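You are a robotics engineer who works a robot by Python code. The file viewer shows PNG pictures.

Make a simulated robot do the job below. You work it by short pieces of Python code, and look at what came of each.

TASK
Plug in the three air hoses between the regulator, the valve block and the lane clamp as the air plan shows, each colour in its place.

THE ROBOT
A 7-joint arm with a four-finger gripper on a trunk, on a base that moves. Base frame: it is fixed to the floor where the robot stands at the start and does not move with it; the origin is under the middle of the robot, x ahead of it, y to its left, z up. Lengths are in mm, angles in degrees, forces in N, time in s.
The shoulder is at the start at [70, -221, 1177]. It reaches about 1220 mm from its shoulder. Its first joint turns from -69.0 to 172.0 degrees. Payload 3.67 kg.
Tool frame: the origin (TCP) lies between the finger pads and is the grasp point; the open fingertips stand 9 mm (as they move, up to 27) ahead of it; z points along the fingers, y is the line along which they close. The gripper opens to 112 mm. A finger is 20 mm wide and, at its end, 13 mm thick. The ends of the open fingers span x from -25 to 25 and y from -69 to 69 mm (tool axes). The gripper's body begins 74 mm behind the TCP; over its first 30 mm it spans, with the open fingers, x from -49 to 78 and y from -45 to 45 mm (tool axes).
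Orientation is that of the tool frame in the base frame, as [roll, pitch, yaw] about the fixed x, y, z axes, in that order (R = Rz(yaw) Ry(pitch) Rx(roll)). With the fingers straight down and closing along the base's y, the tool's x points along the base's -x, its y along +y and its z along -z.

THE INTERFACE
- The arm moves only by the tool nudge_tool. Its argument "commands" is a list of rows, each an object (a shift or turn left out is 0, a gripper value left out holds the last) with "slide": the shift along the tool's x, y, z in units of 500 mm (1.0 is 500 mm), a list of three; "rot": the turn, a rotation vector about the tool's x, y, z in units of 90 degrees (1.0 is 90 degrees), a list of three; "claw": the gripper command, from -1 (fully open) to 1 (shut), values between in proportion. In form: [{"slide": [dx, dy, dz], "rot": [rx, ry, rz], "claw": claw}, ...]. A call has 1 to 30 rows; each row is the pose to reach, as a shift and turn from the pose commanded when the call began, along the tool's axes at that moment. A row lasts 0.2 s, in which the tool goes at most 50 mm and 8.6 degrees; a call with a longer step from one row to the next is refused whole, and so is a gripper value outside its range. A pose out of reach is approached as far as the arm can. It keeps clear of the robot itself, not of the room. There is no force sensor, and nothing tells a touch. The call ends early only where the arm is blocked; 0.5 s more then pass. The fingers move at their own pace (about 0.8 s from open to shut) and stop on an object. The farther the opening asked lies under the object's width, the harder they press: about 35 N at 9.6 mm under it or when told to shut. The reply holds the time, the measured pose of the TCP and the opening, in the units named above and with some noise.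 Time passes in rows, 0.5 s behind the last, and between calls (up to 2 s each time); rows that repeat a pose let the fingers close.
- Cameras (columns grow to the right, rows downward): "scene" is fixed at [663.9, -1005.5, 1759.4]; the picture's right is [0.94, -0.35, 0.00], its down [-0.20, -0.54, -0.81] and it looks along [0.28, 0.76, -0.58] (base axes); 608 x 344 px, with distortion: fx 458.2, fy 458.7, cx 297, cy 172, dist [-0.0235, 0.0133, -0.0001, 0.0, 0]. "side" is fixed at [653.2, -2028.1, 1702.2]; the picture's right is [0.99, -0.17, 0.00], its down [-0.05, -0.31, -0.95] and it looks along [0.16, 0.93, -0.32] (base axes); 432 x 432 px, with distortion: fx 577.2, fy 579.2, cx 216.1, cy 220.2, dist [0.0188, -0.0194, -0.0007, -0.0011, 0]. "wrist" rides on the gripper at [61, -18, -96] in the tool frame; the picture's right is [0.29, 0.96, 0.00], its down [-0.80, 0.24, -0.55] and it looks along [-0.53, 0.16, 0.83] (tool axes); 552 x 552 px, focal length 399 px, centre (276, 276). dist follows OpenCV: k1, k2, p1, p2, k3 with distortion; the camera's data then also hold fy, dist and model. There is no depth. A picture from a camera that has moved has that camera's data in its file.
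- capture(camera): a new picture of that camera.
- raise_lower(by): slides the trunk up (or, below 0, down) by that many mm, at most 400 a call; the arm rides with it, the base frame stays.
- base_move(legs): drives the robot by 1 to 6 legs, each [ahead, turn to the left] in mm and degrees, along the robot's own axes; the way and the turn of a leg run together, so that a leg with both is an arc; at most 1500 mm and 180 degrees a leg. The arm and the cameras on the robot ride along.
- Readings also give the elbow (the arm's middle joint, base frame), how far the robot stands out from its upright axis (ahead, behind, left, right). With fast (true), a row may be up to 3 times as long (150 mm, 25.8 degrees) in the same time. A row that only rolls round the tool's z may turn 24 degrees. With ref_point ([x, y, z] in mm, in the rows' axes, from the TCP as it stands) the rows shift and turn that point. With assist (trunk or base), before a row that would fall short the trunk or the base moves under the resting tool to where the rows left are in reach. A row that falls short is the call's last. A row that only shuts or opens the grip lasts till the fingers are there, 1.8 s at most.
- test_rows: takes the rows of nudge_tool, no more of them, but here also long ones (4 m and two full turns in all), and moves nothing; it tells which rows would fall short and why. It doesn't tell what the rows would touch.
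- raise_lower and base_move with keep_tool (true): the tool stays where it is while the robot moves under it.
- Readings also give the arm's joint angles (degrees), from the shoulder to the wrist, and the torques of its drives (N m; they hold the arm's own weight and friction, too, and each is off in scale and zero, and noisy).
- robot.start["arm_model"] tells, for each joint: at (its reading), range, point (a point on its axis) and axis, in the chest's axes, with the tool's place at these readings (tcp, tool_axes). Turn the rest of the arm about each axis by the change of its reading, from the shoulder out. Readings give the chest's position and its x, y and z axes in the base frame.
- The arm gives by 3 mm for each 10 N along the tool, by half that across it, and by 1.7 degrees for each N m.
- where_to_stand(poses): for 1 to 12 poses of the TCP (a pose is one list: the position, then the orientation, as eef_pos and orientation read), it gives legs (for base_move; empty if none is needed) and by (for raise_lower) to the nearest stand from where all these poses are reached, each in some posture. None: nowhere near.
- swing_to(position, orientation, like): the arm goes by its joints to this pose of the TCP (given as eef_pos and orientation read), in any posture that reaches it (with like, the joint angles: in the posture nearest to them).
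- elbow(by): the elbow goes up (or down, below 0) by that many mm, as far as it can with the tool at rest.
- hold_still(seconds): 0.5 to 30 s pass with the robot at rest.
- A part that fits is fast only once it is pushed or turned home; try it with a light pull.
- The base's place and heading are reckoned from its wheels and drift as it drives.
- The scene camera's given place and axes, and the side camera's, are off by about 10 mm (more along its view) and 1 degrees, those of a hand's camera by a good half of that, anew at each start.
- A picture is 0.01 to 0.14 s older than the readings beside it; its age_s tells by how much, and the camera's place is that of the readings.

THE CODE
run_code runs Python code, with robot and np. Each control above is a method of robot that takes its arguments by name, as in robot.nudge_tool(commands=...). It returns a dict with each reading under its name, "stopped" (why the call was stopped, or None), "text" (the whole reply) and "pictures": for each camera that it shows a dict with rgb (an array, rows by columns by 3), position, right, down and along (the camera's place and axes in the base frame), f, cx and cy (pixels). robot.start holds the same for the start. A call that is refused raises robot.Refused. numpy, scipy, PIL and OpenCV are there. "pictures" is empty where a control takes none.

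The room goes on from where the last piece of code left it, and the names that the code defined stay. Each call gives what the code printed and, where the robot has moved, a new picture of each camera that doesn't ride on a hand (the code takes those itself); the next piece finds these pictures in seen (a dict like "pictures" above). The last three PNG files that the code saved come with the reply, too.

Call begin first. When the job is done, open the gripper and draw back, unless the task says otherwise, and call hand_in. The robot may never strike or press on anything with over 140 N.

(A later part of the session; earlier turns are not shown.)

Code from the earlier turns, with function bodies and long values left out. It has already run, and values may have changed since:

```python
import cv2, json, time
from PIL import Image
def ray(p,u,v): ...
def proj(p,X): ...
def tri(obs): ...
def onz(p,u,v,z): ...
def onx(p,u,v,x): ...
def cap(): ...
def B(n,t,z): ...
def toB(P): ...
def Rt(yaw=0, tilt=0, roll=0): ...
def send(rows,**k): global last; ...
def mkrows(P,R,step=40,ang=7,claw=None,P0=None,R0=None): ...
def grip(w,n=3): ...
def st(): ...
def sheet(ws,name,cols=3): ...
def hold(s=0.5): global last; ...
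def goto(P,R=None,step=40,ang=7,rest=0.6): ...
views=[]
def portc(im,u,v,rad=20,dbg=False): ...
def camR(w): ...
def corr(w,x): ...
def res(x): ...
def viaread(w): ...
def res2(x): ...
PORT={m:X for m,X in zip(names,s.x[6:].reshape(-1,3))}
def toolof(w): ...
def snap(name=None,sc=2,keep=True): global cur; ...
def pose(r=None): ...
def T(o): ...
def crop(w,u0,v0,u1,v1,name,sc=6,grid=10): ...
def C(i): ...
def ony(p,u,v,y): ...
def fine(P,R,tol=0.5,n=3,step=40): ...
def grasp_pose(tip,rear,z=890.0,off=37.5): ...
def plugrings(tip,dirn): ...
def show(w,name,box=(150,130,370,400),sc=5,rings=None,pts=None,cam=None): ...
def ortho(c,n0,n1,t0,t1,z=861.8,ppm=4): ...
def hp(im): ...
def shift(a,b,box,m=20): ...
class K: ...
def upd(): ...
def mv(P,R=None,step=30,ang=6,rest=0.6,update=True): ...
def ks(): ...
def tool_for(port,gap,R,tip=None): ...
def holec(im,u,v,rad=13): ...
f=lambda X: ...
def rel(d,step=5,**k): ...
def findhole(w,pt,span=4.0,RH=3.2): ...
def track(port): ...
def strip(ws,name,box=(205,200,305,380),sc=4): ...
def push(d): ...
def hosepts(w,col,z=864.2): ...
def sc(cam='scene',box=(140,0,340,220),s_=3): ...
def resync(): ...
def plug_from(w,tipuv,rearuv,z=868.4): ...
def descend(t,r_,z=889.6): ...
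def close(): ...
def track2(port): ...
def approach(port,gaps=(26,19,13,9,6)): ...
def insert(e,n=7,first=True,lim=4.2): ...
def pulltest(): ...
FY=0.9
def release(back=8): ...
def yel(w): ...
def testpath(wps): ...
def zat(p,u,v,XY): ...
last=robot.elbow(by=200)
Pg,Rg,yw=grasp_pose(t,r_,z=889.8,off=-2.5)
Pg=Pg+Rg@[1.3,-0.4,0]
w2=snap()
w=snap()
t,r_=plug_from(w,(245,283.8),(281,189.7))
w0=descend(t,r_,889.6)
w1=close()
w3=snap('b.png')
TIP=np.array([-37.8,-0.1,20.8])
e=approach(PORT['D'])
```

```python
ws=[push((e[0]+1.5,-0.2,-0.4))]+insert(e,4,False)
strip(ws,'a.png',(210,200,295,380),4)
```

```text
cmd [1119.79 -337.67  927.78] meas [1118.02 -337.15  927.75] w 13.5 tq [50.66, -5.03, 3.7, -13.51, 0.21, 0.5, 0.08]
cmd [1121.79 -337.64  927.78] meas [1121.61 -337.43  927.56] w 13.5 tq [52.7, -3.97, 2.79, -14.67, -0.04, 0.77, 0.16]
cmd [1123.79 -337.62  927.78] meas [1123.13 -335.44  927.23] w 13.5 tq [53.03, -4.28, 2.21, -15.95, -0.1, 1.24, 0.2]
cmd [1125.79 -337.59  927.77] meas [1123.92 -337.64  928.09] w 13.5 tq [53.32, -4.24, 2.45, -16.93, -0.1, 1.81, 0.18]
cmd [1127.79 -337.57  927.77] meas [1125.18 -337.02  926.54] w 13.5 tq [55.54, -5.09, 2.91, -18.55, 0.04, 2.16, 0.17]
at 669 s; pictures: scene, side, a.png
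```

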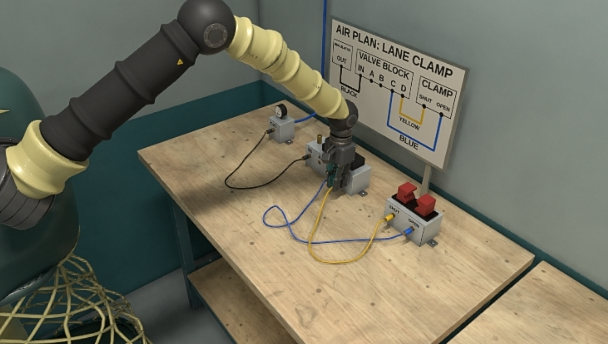

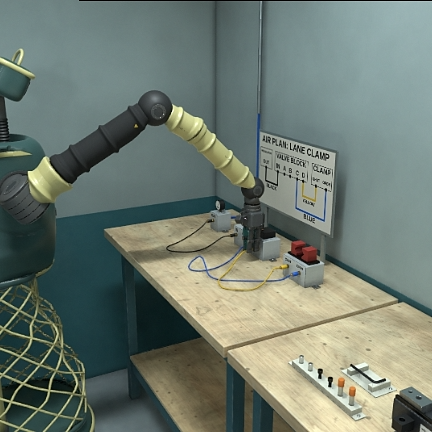

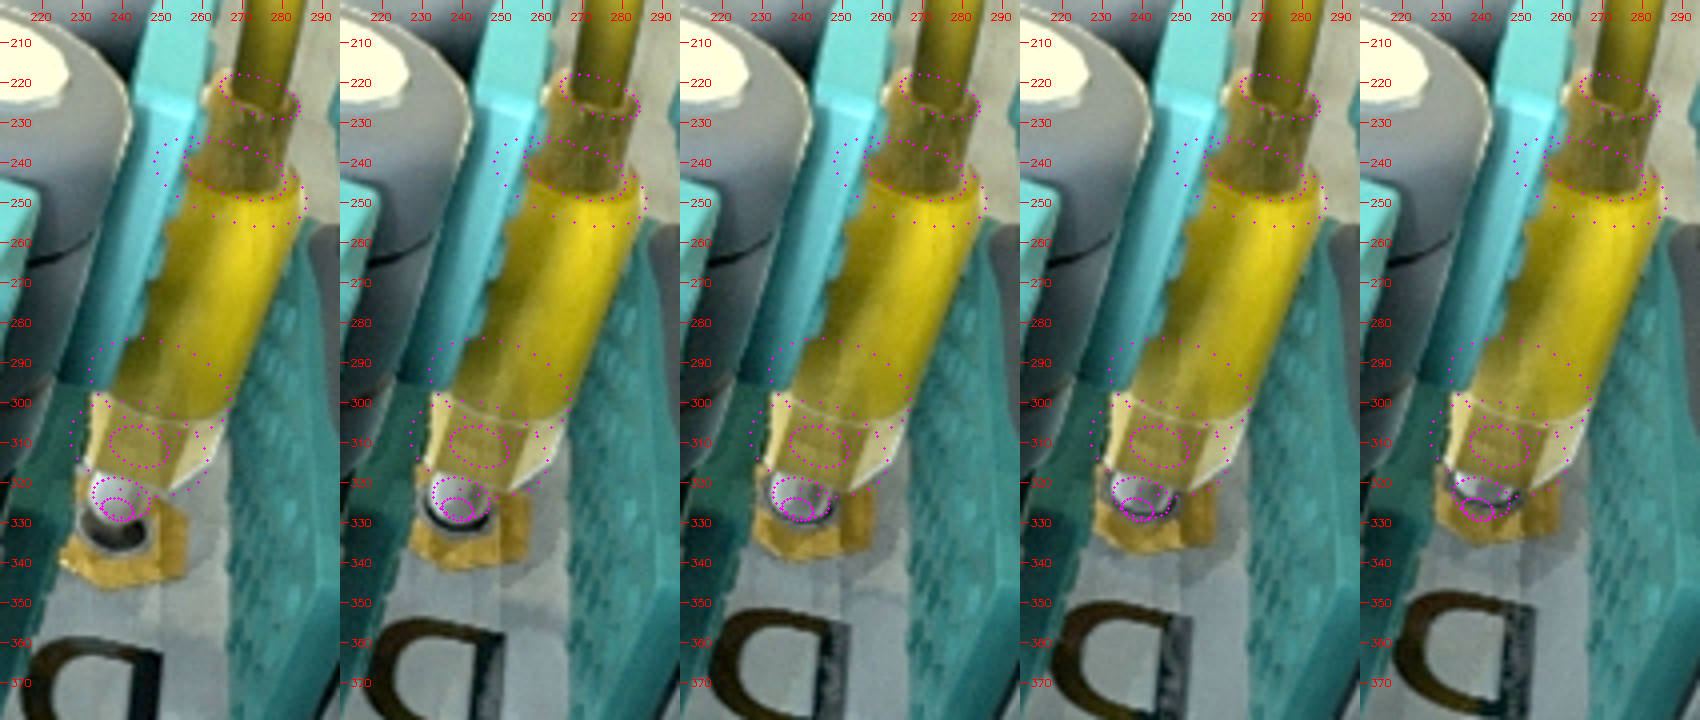

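```python
ws=insert(e,7,False,4.9)
strip(ws[-5:],'a.png',(210,200,295,380),4)
wp=pulltest()
strip(wp[-5:],'b.png',(210,200,295,380),4)
```

```text
cmd [1129.79 -337.54  927.77] meas [1126.4  -338.47  926.74] w 13.5 tq [54.5, -5.96, 4.3, -19.31, 0.25, 2.98, 0.16]
cmd [1131.79 -337.52  927.76] meas [1126.92 -337.04  926.55] w 13.5 tq [56.55, -5.94, 4.14, -21.27, 0.12, 3.66, 0.11]
cmd [1133.79 -337.49  927.76] meas [1129.58 -337.27  926.67] w 13.5 tq [54.63, -5.5, 4.35, -19.04, 0.15, 2.8, 0.09]
cmd [1135.79 -337.46  927.76] meas [1131.24 -336.59  927.55] w 13.5 tq [56.3, -5.07, 4.19, -20.7, 0.13, 3.5, 0.12]
cmd [1137.79 -337.44  927.75] meas [1131.36 -336.58  927.63] w 13.5 tq [56.6, -5.9, 4.92, -22.9, 0.28, 4.99, 0.08]
cmd [1131.29 -337.52  927.76] meas [1131.68 -338.08  926.82] w 13.5 tq [55.1, -5.21, 3.7, -16.62, 0.17, 1.09, 0.01]
cmd [1130.09 -337.54  927.77] meas [1130.91 -337.    927.46] w 13.5 tq [55.07, -4.14, 1.64, -15.73, -0.22, 0.64, 0.1]
cmd [1128.89 -337.55  927.77] meas [1129.33 -335.99  927.48] w 13.5 tq [54.16, -4.84, 2.33, -12.98, -0.01, -0.57, 0.06]
cmd [1127.69 -337.57  927.77] meas [1131.15 -337.46  926.15] w 13.5 tq [52.82, -4.1, 2.28, -10.94, -0.07, -1.65, 0.1]
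at 678 s; pictures: scene, side, a.png, b.png
```

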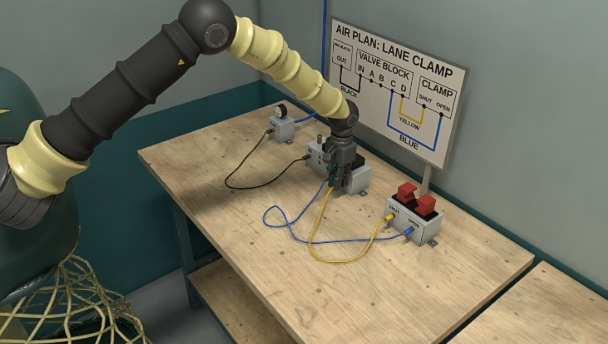

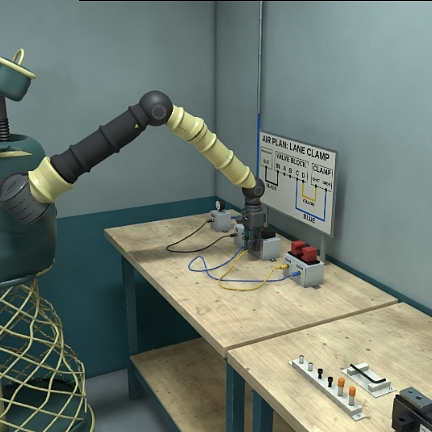

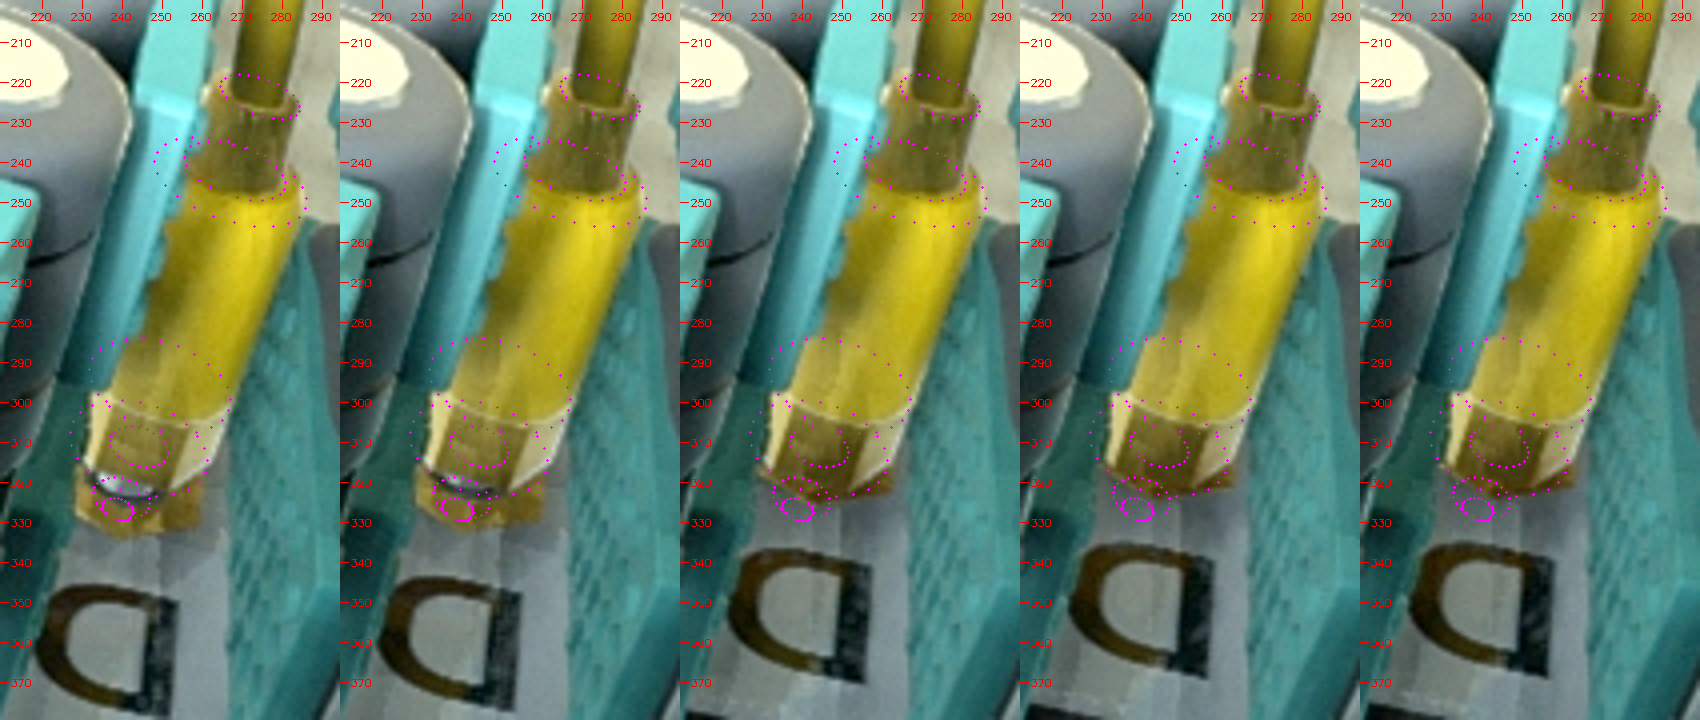

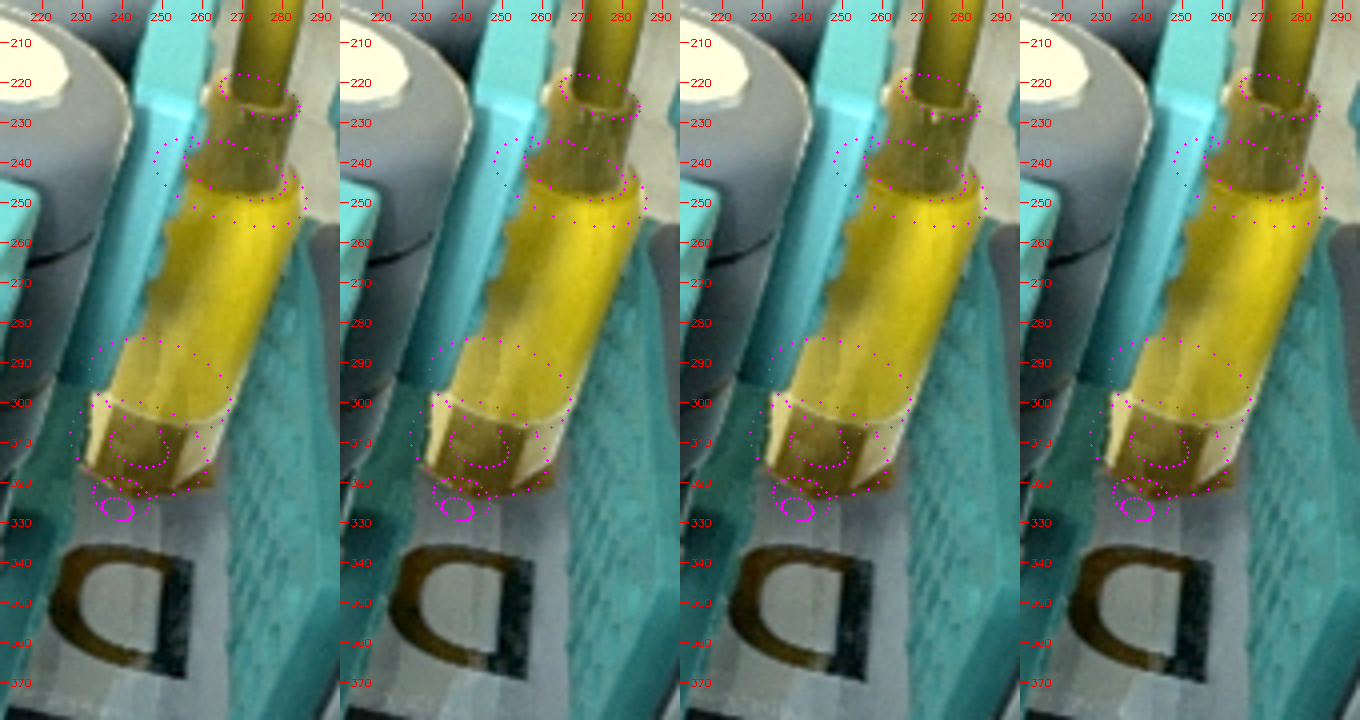

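```python
push((-5.5,0,0)); push((2.6,0,0))
grip(23,4); hold()
mv(K.P+B(-6,0,16),step=8,update=False); mv(K.P+B(-12,0,55),step=15); resync()
mv(B(1080,-330,1030),Rt(0)); grip(112,5); hold()
vi=[]
for t_,ps in [(-585,['OPEN','SHUT']),(-330,['D','C']),(-175,['IN']),(35,['OUT'])]:
    mv(B(1085,t_,1005),Rt(0,-8)); w=snap()
    for p_ in ps:
        u,v=proj(w['c'],PORT[p_]+B(-10,0,0)).astype(int); vi.append(cv2.resize(w['rgb'][v-55:v+55,u-55:u+55],None,fx=5,fy=5,interpolation=cv2.INTER_CUBIC))
Image.fromarray(np.vstack([np.hstack(vi[:3]),np.hstack(vi[3:])])[::-1,::-1]).save('a.png')
mv(B(900,-250,1150),Rt(0,0)); 
mv(B(880,-300,1180),Rt(0,45)); w=snap(); Image.fromarray(w['rgb'][::-1,::-1]).resize((1104,1104),Image.LANCZOS).save('b.png')
```

```text
cmd [1133.19 -337.5   927.76] meas [1131.62 -338.02  926.73] w 13.5 tq [56.43, -6.38, 4.26, -19.06, 0.28, 2.49, 0.16]
cmd [1130.59 -337.53  927.76] meas [1130.59 -337.15  928.18] w 13.5 tq [55.25, -4.89, 3.14, -16.74, 0.05, 1.06, 0.03]
at 711 s; pictures: scene, side, a.png, b.png
```

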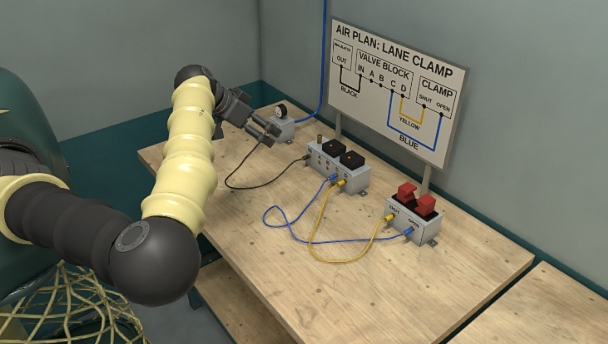

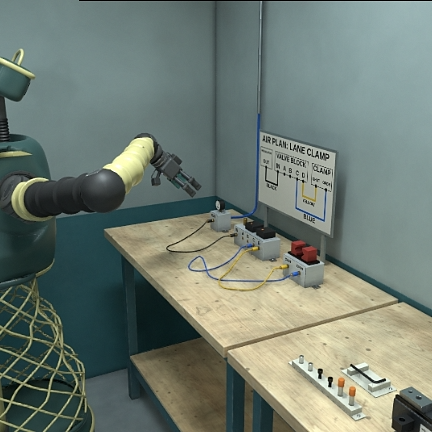

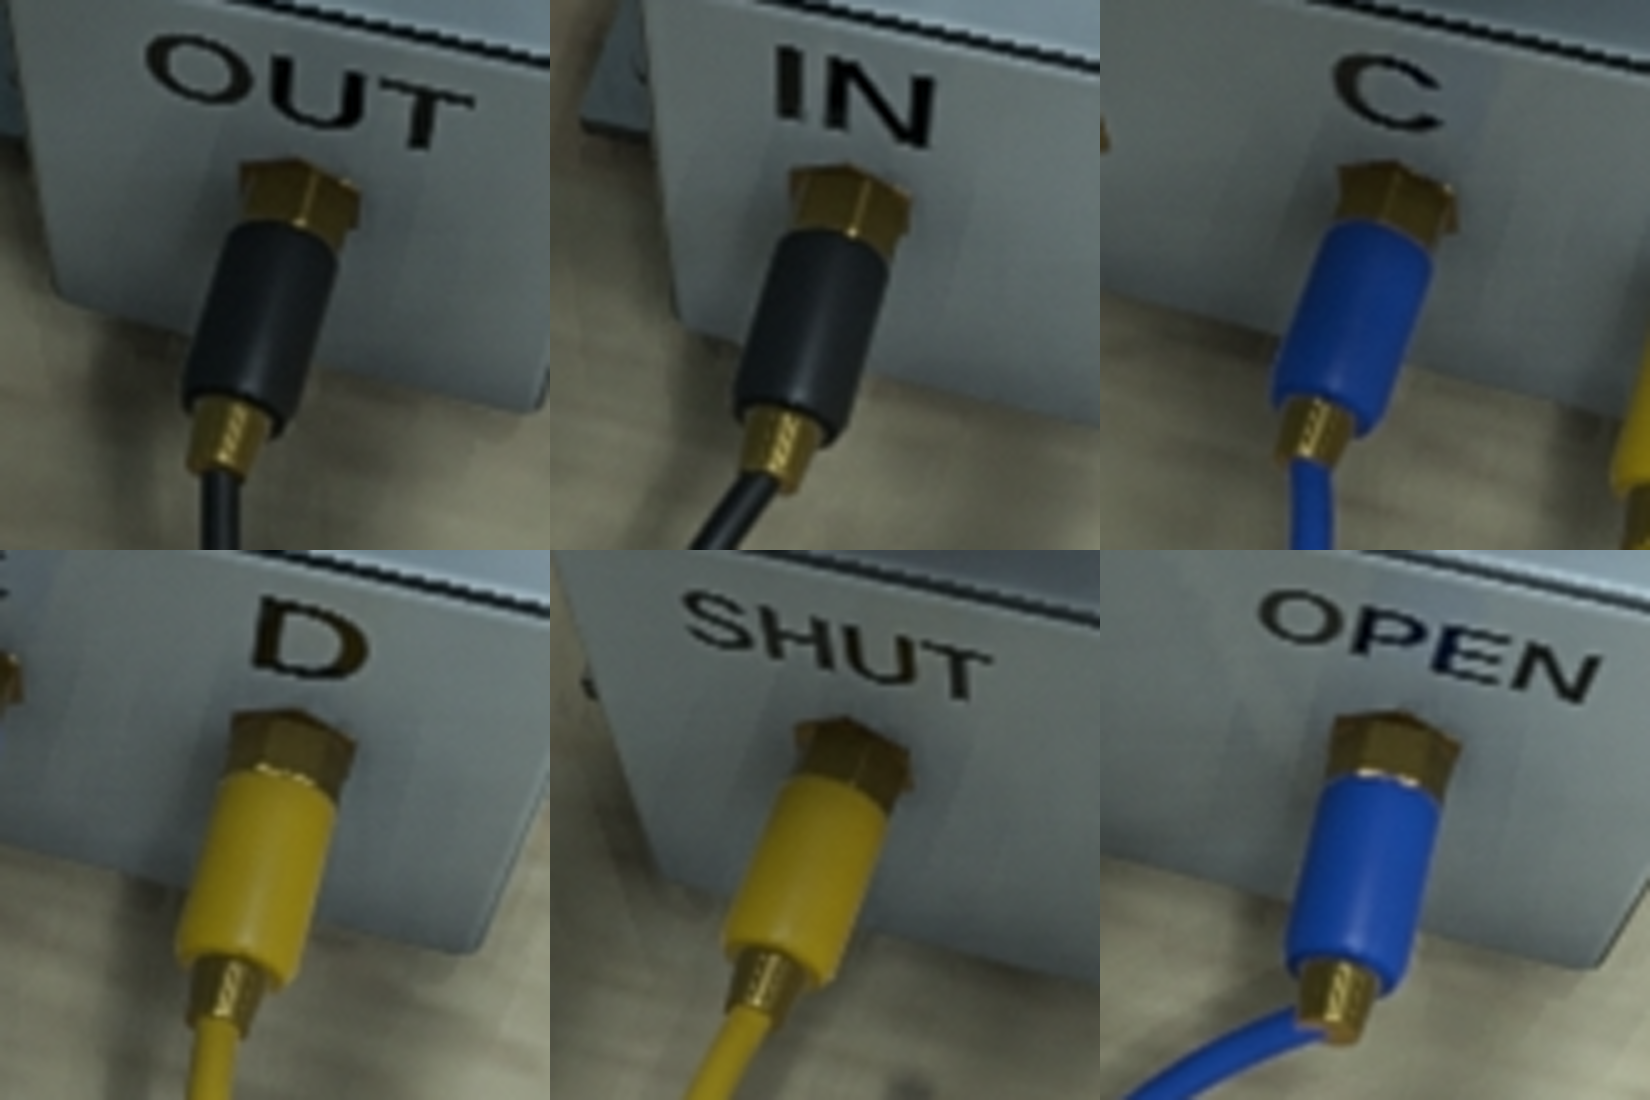

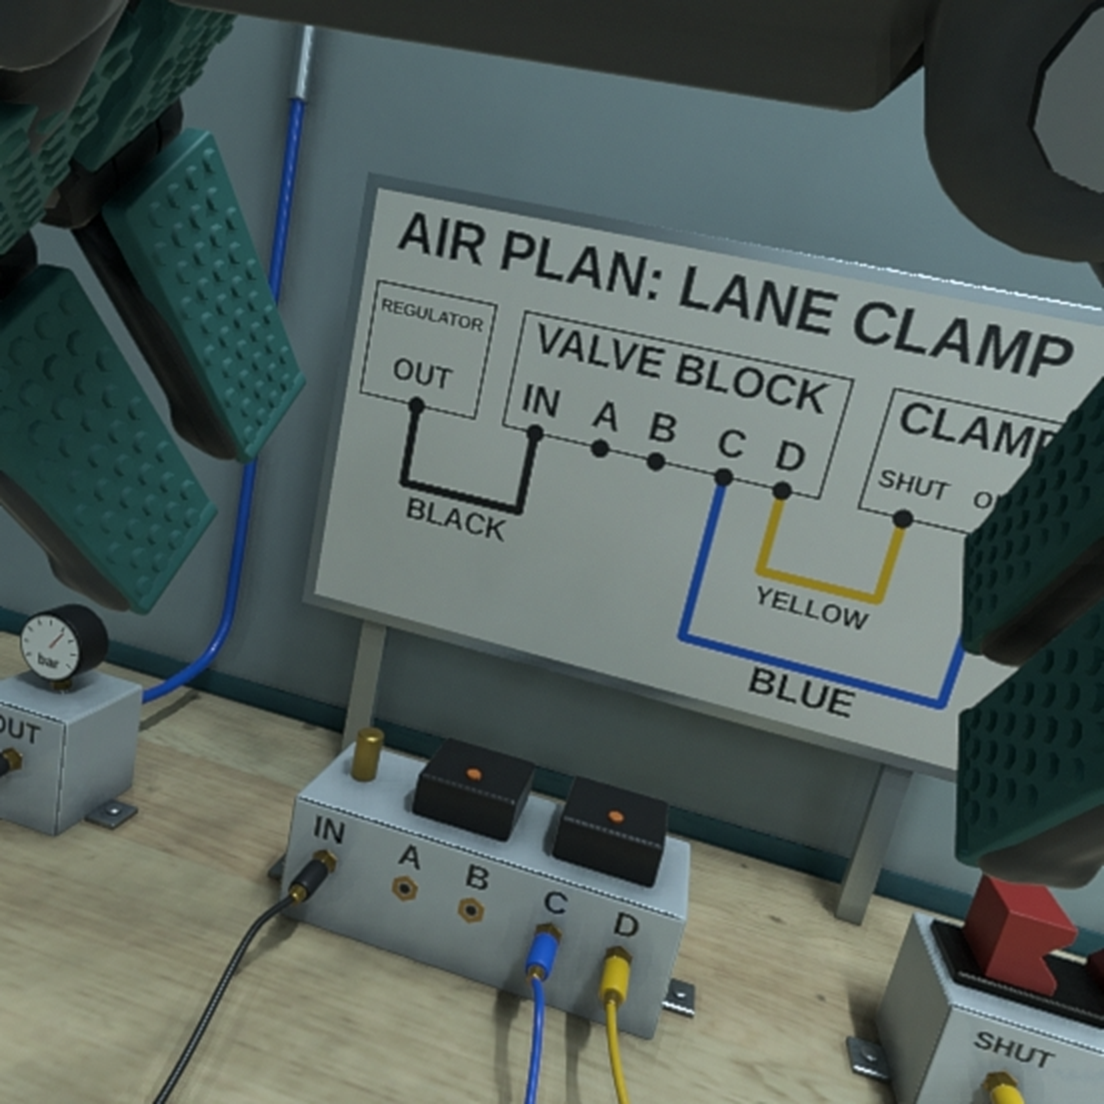

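```python
print(toB(last['elbow']))
mv(B(870,-200,1190),Rt(0,0)); hold(5); st(); print(toB(last['elbow']))
Image.fromarray(sc('scene',(200,85,460,285),5)).save('a.png')
```

```text
[ 459.83 -703.39 1308.  ]
t 719.1 B [ 870.1  -198.62 1190.57] fwd [ 1.   -0.    0.01] yaw -0.2 z [ 0.01 -0.   -1.  ] w 111.8 q [137.5, 49.5, 60.8, 117.4, -60.5, -85.3, 59.0]
[ 594.3  -595.06 1428.2 ]
at 719 s; pictures: scene, side, a.png
```

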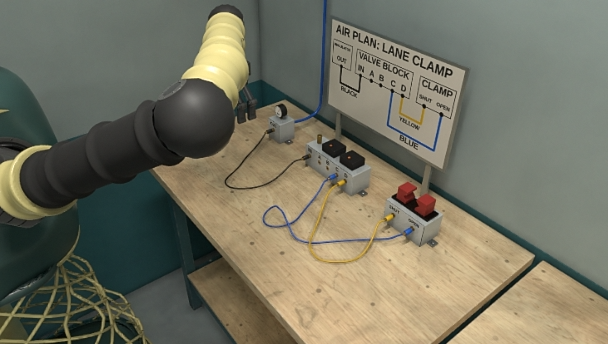

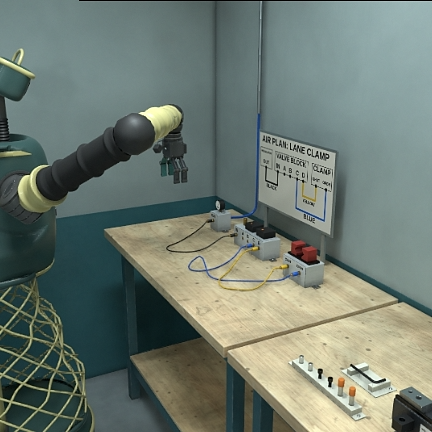

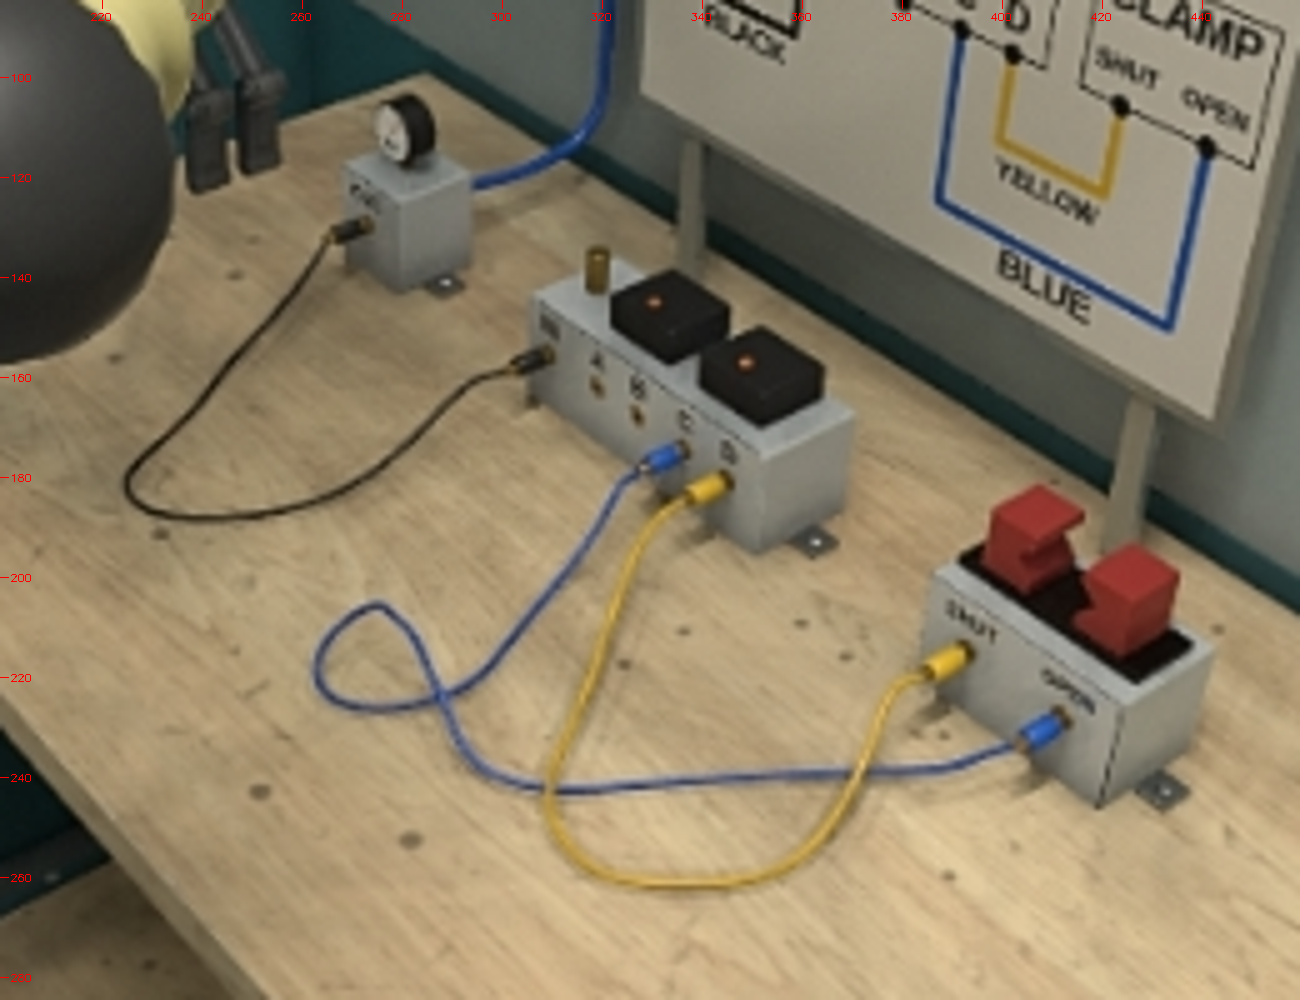

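Request:
hand_in()

```text
Handed in.
```

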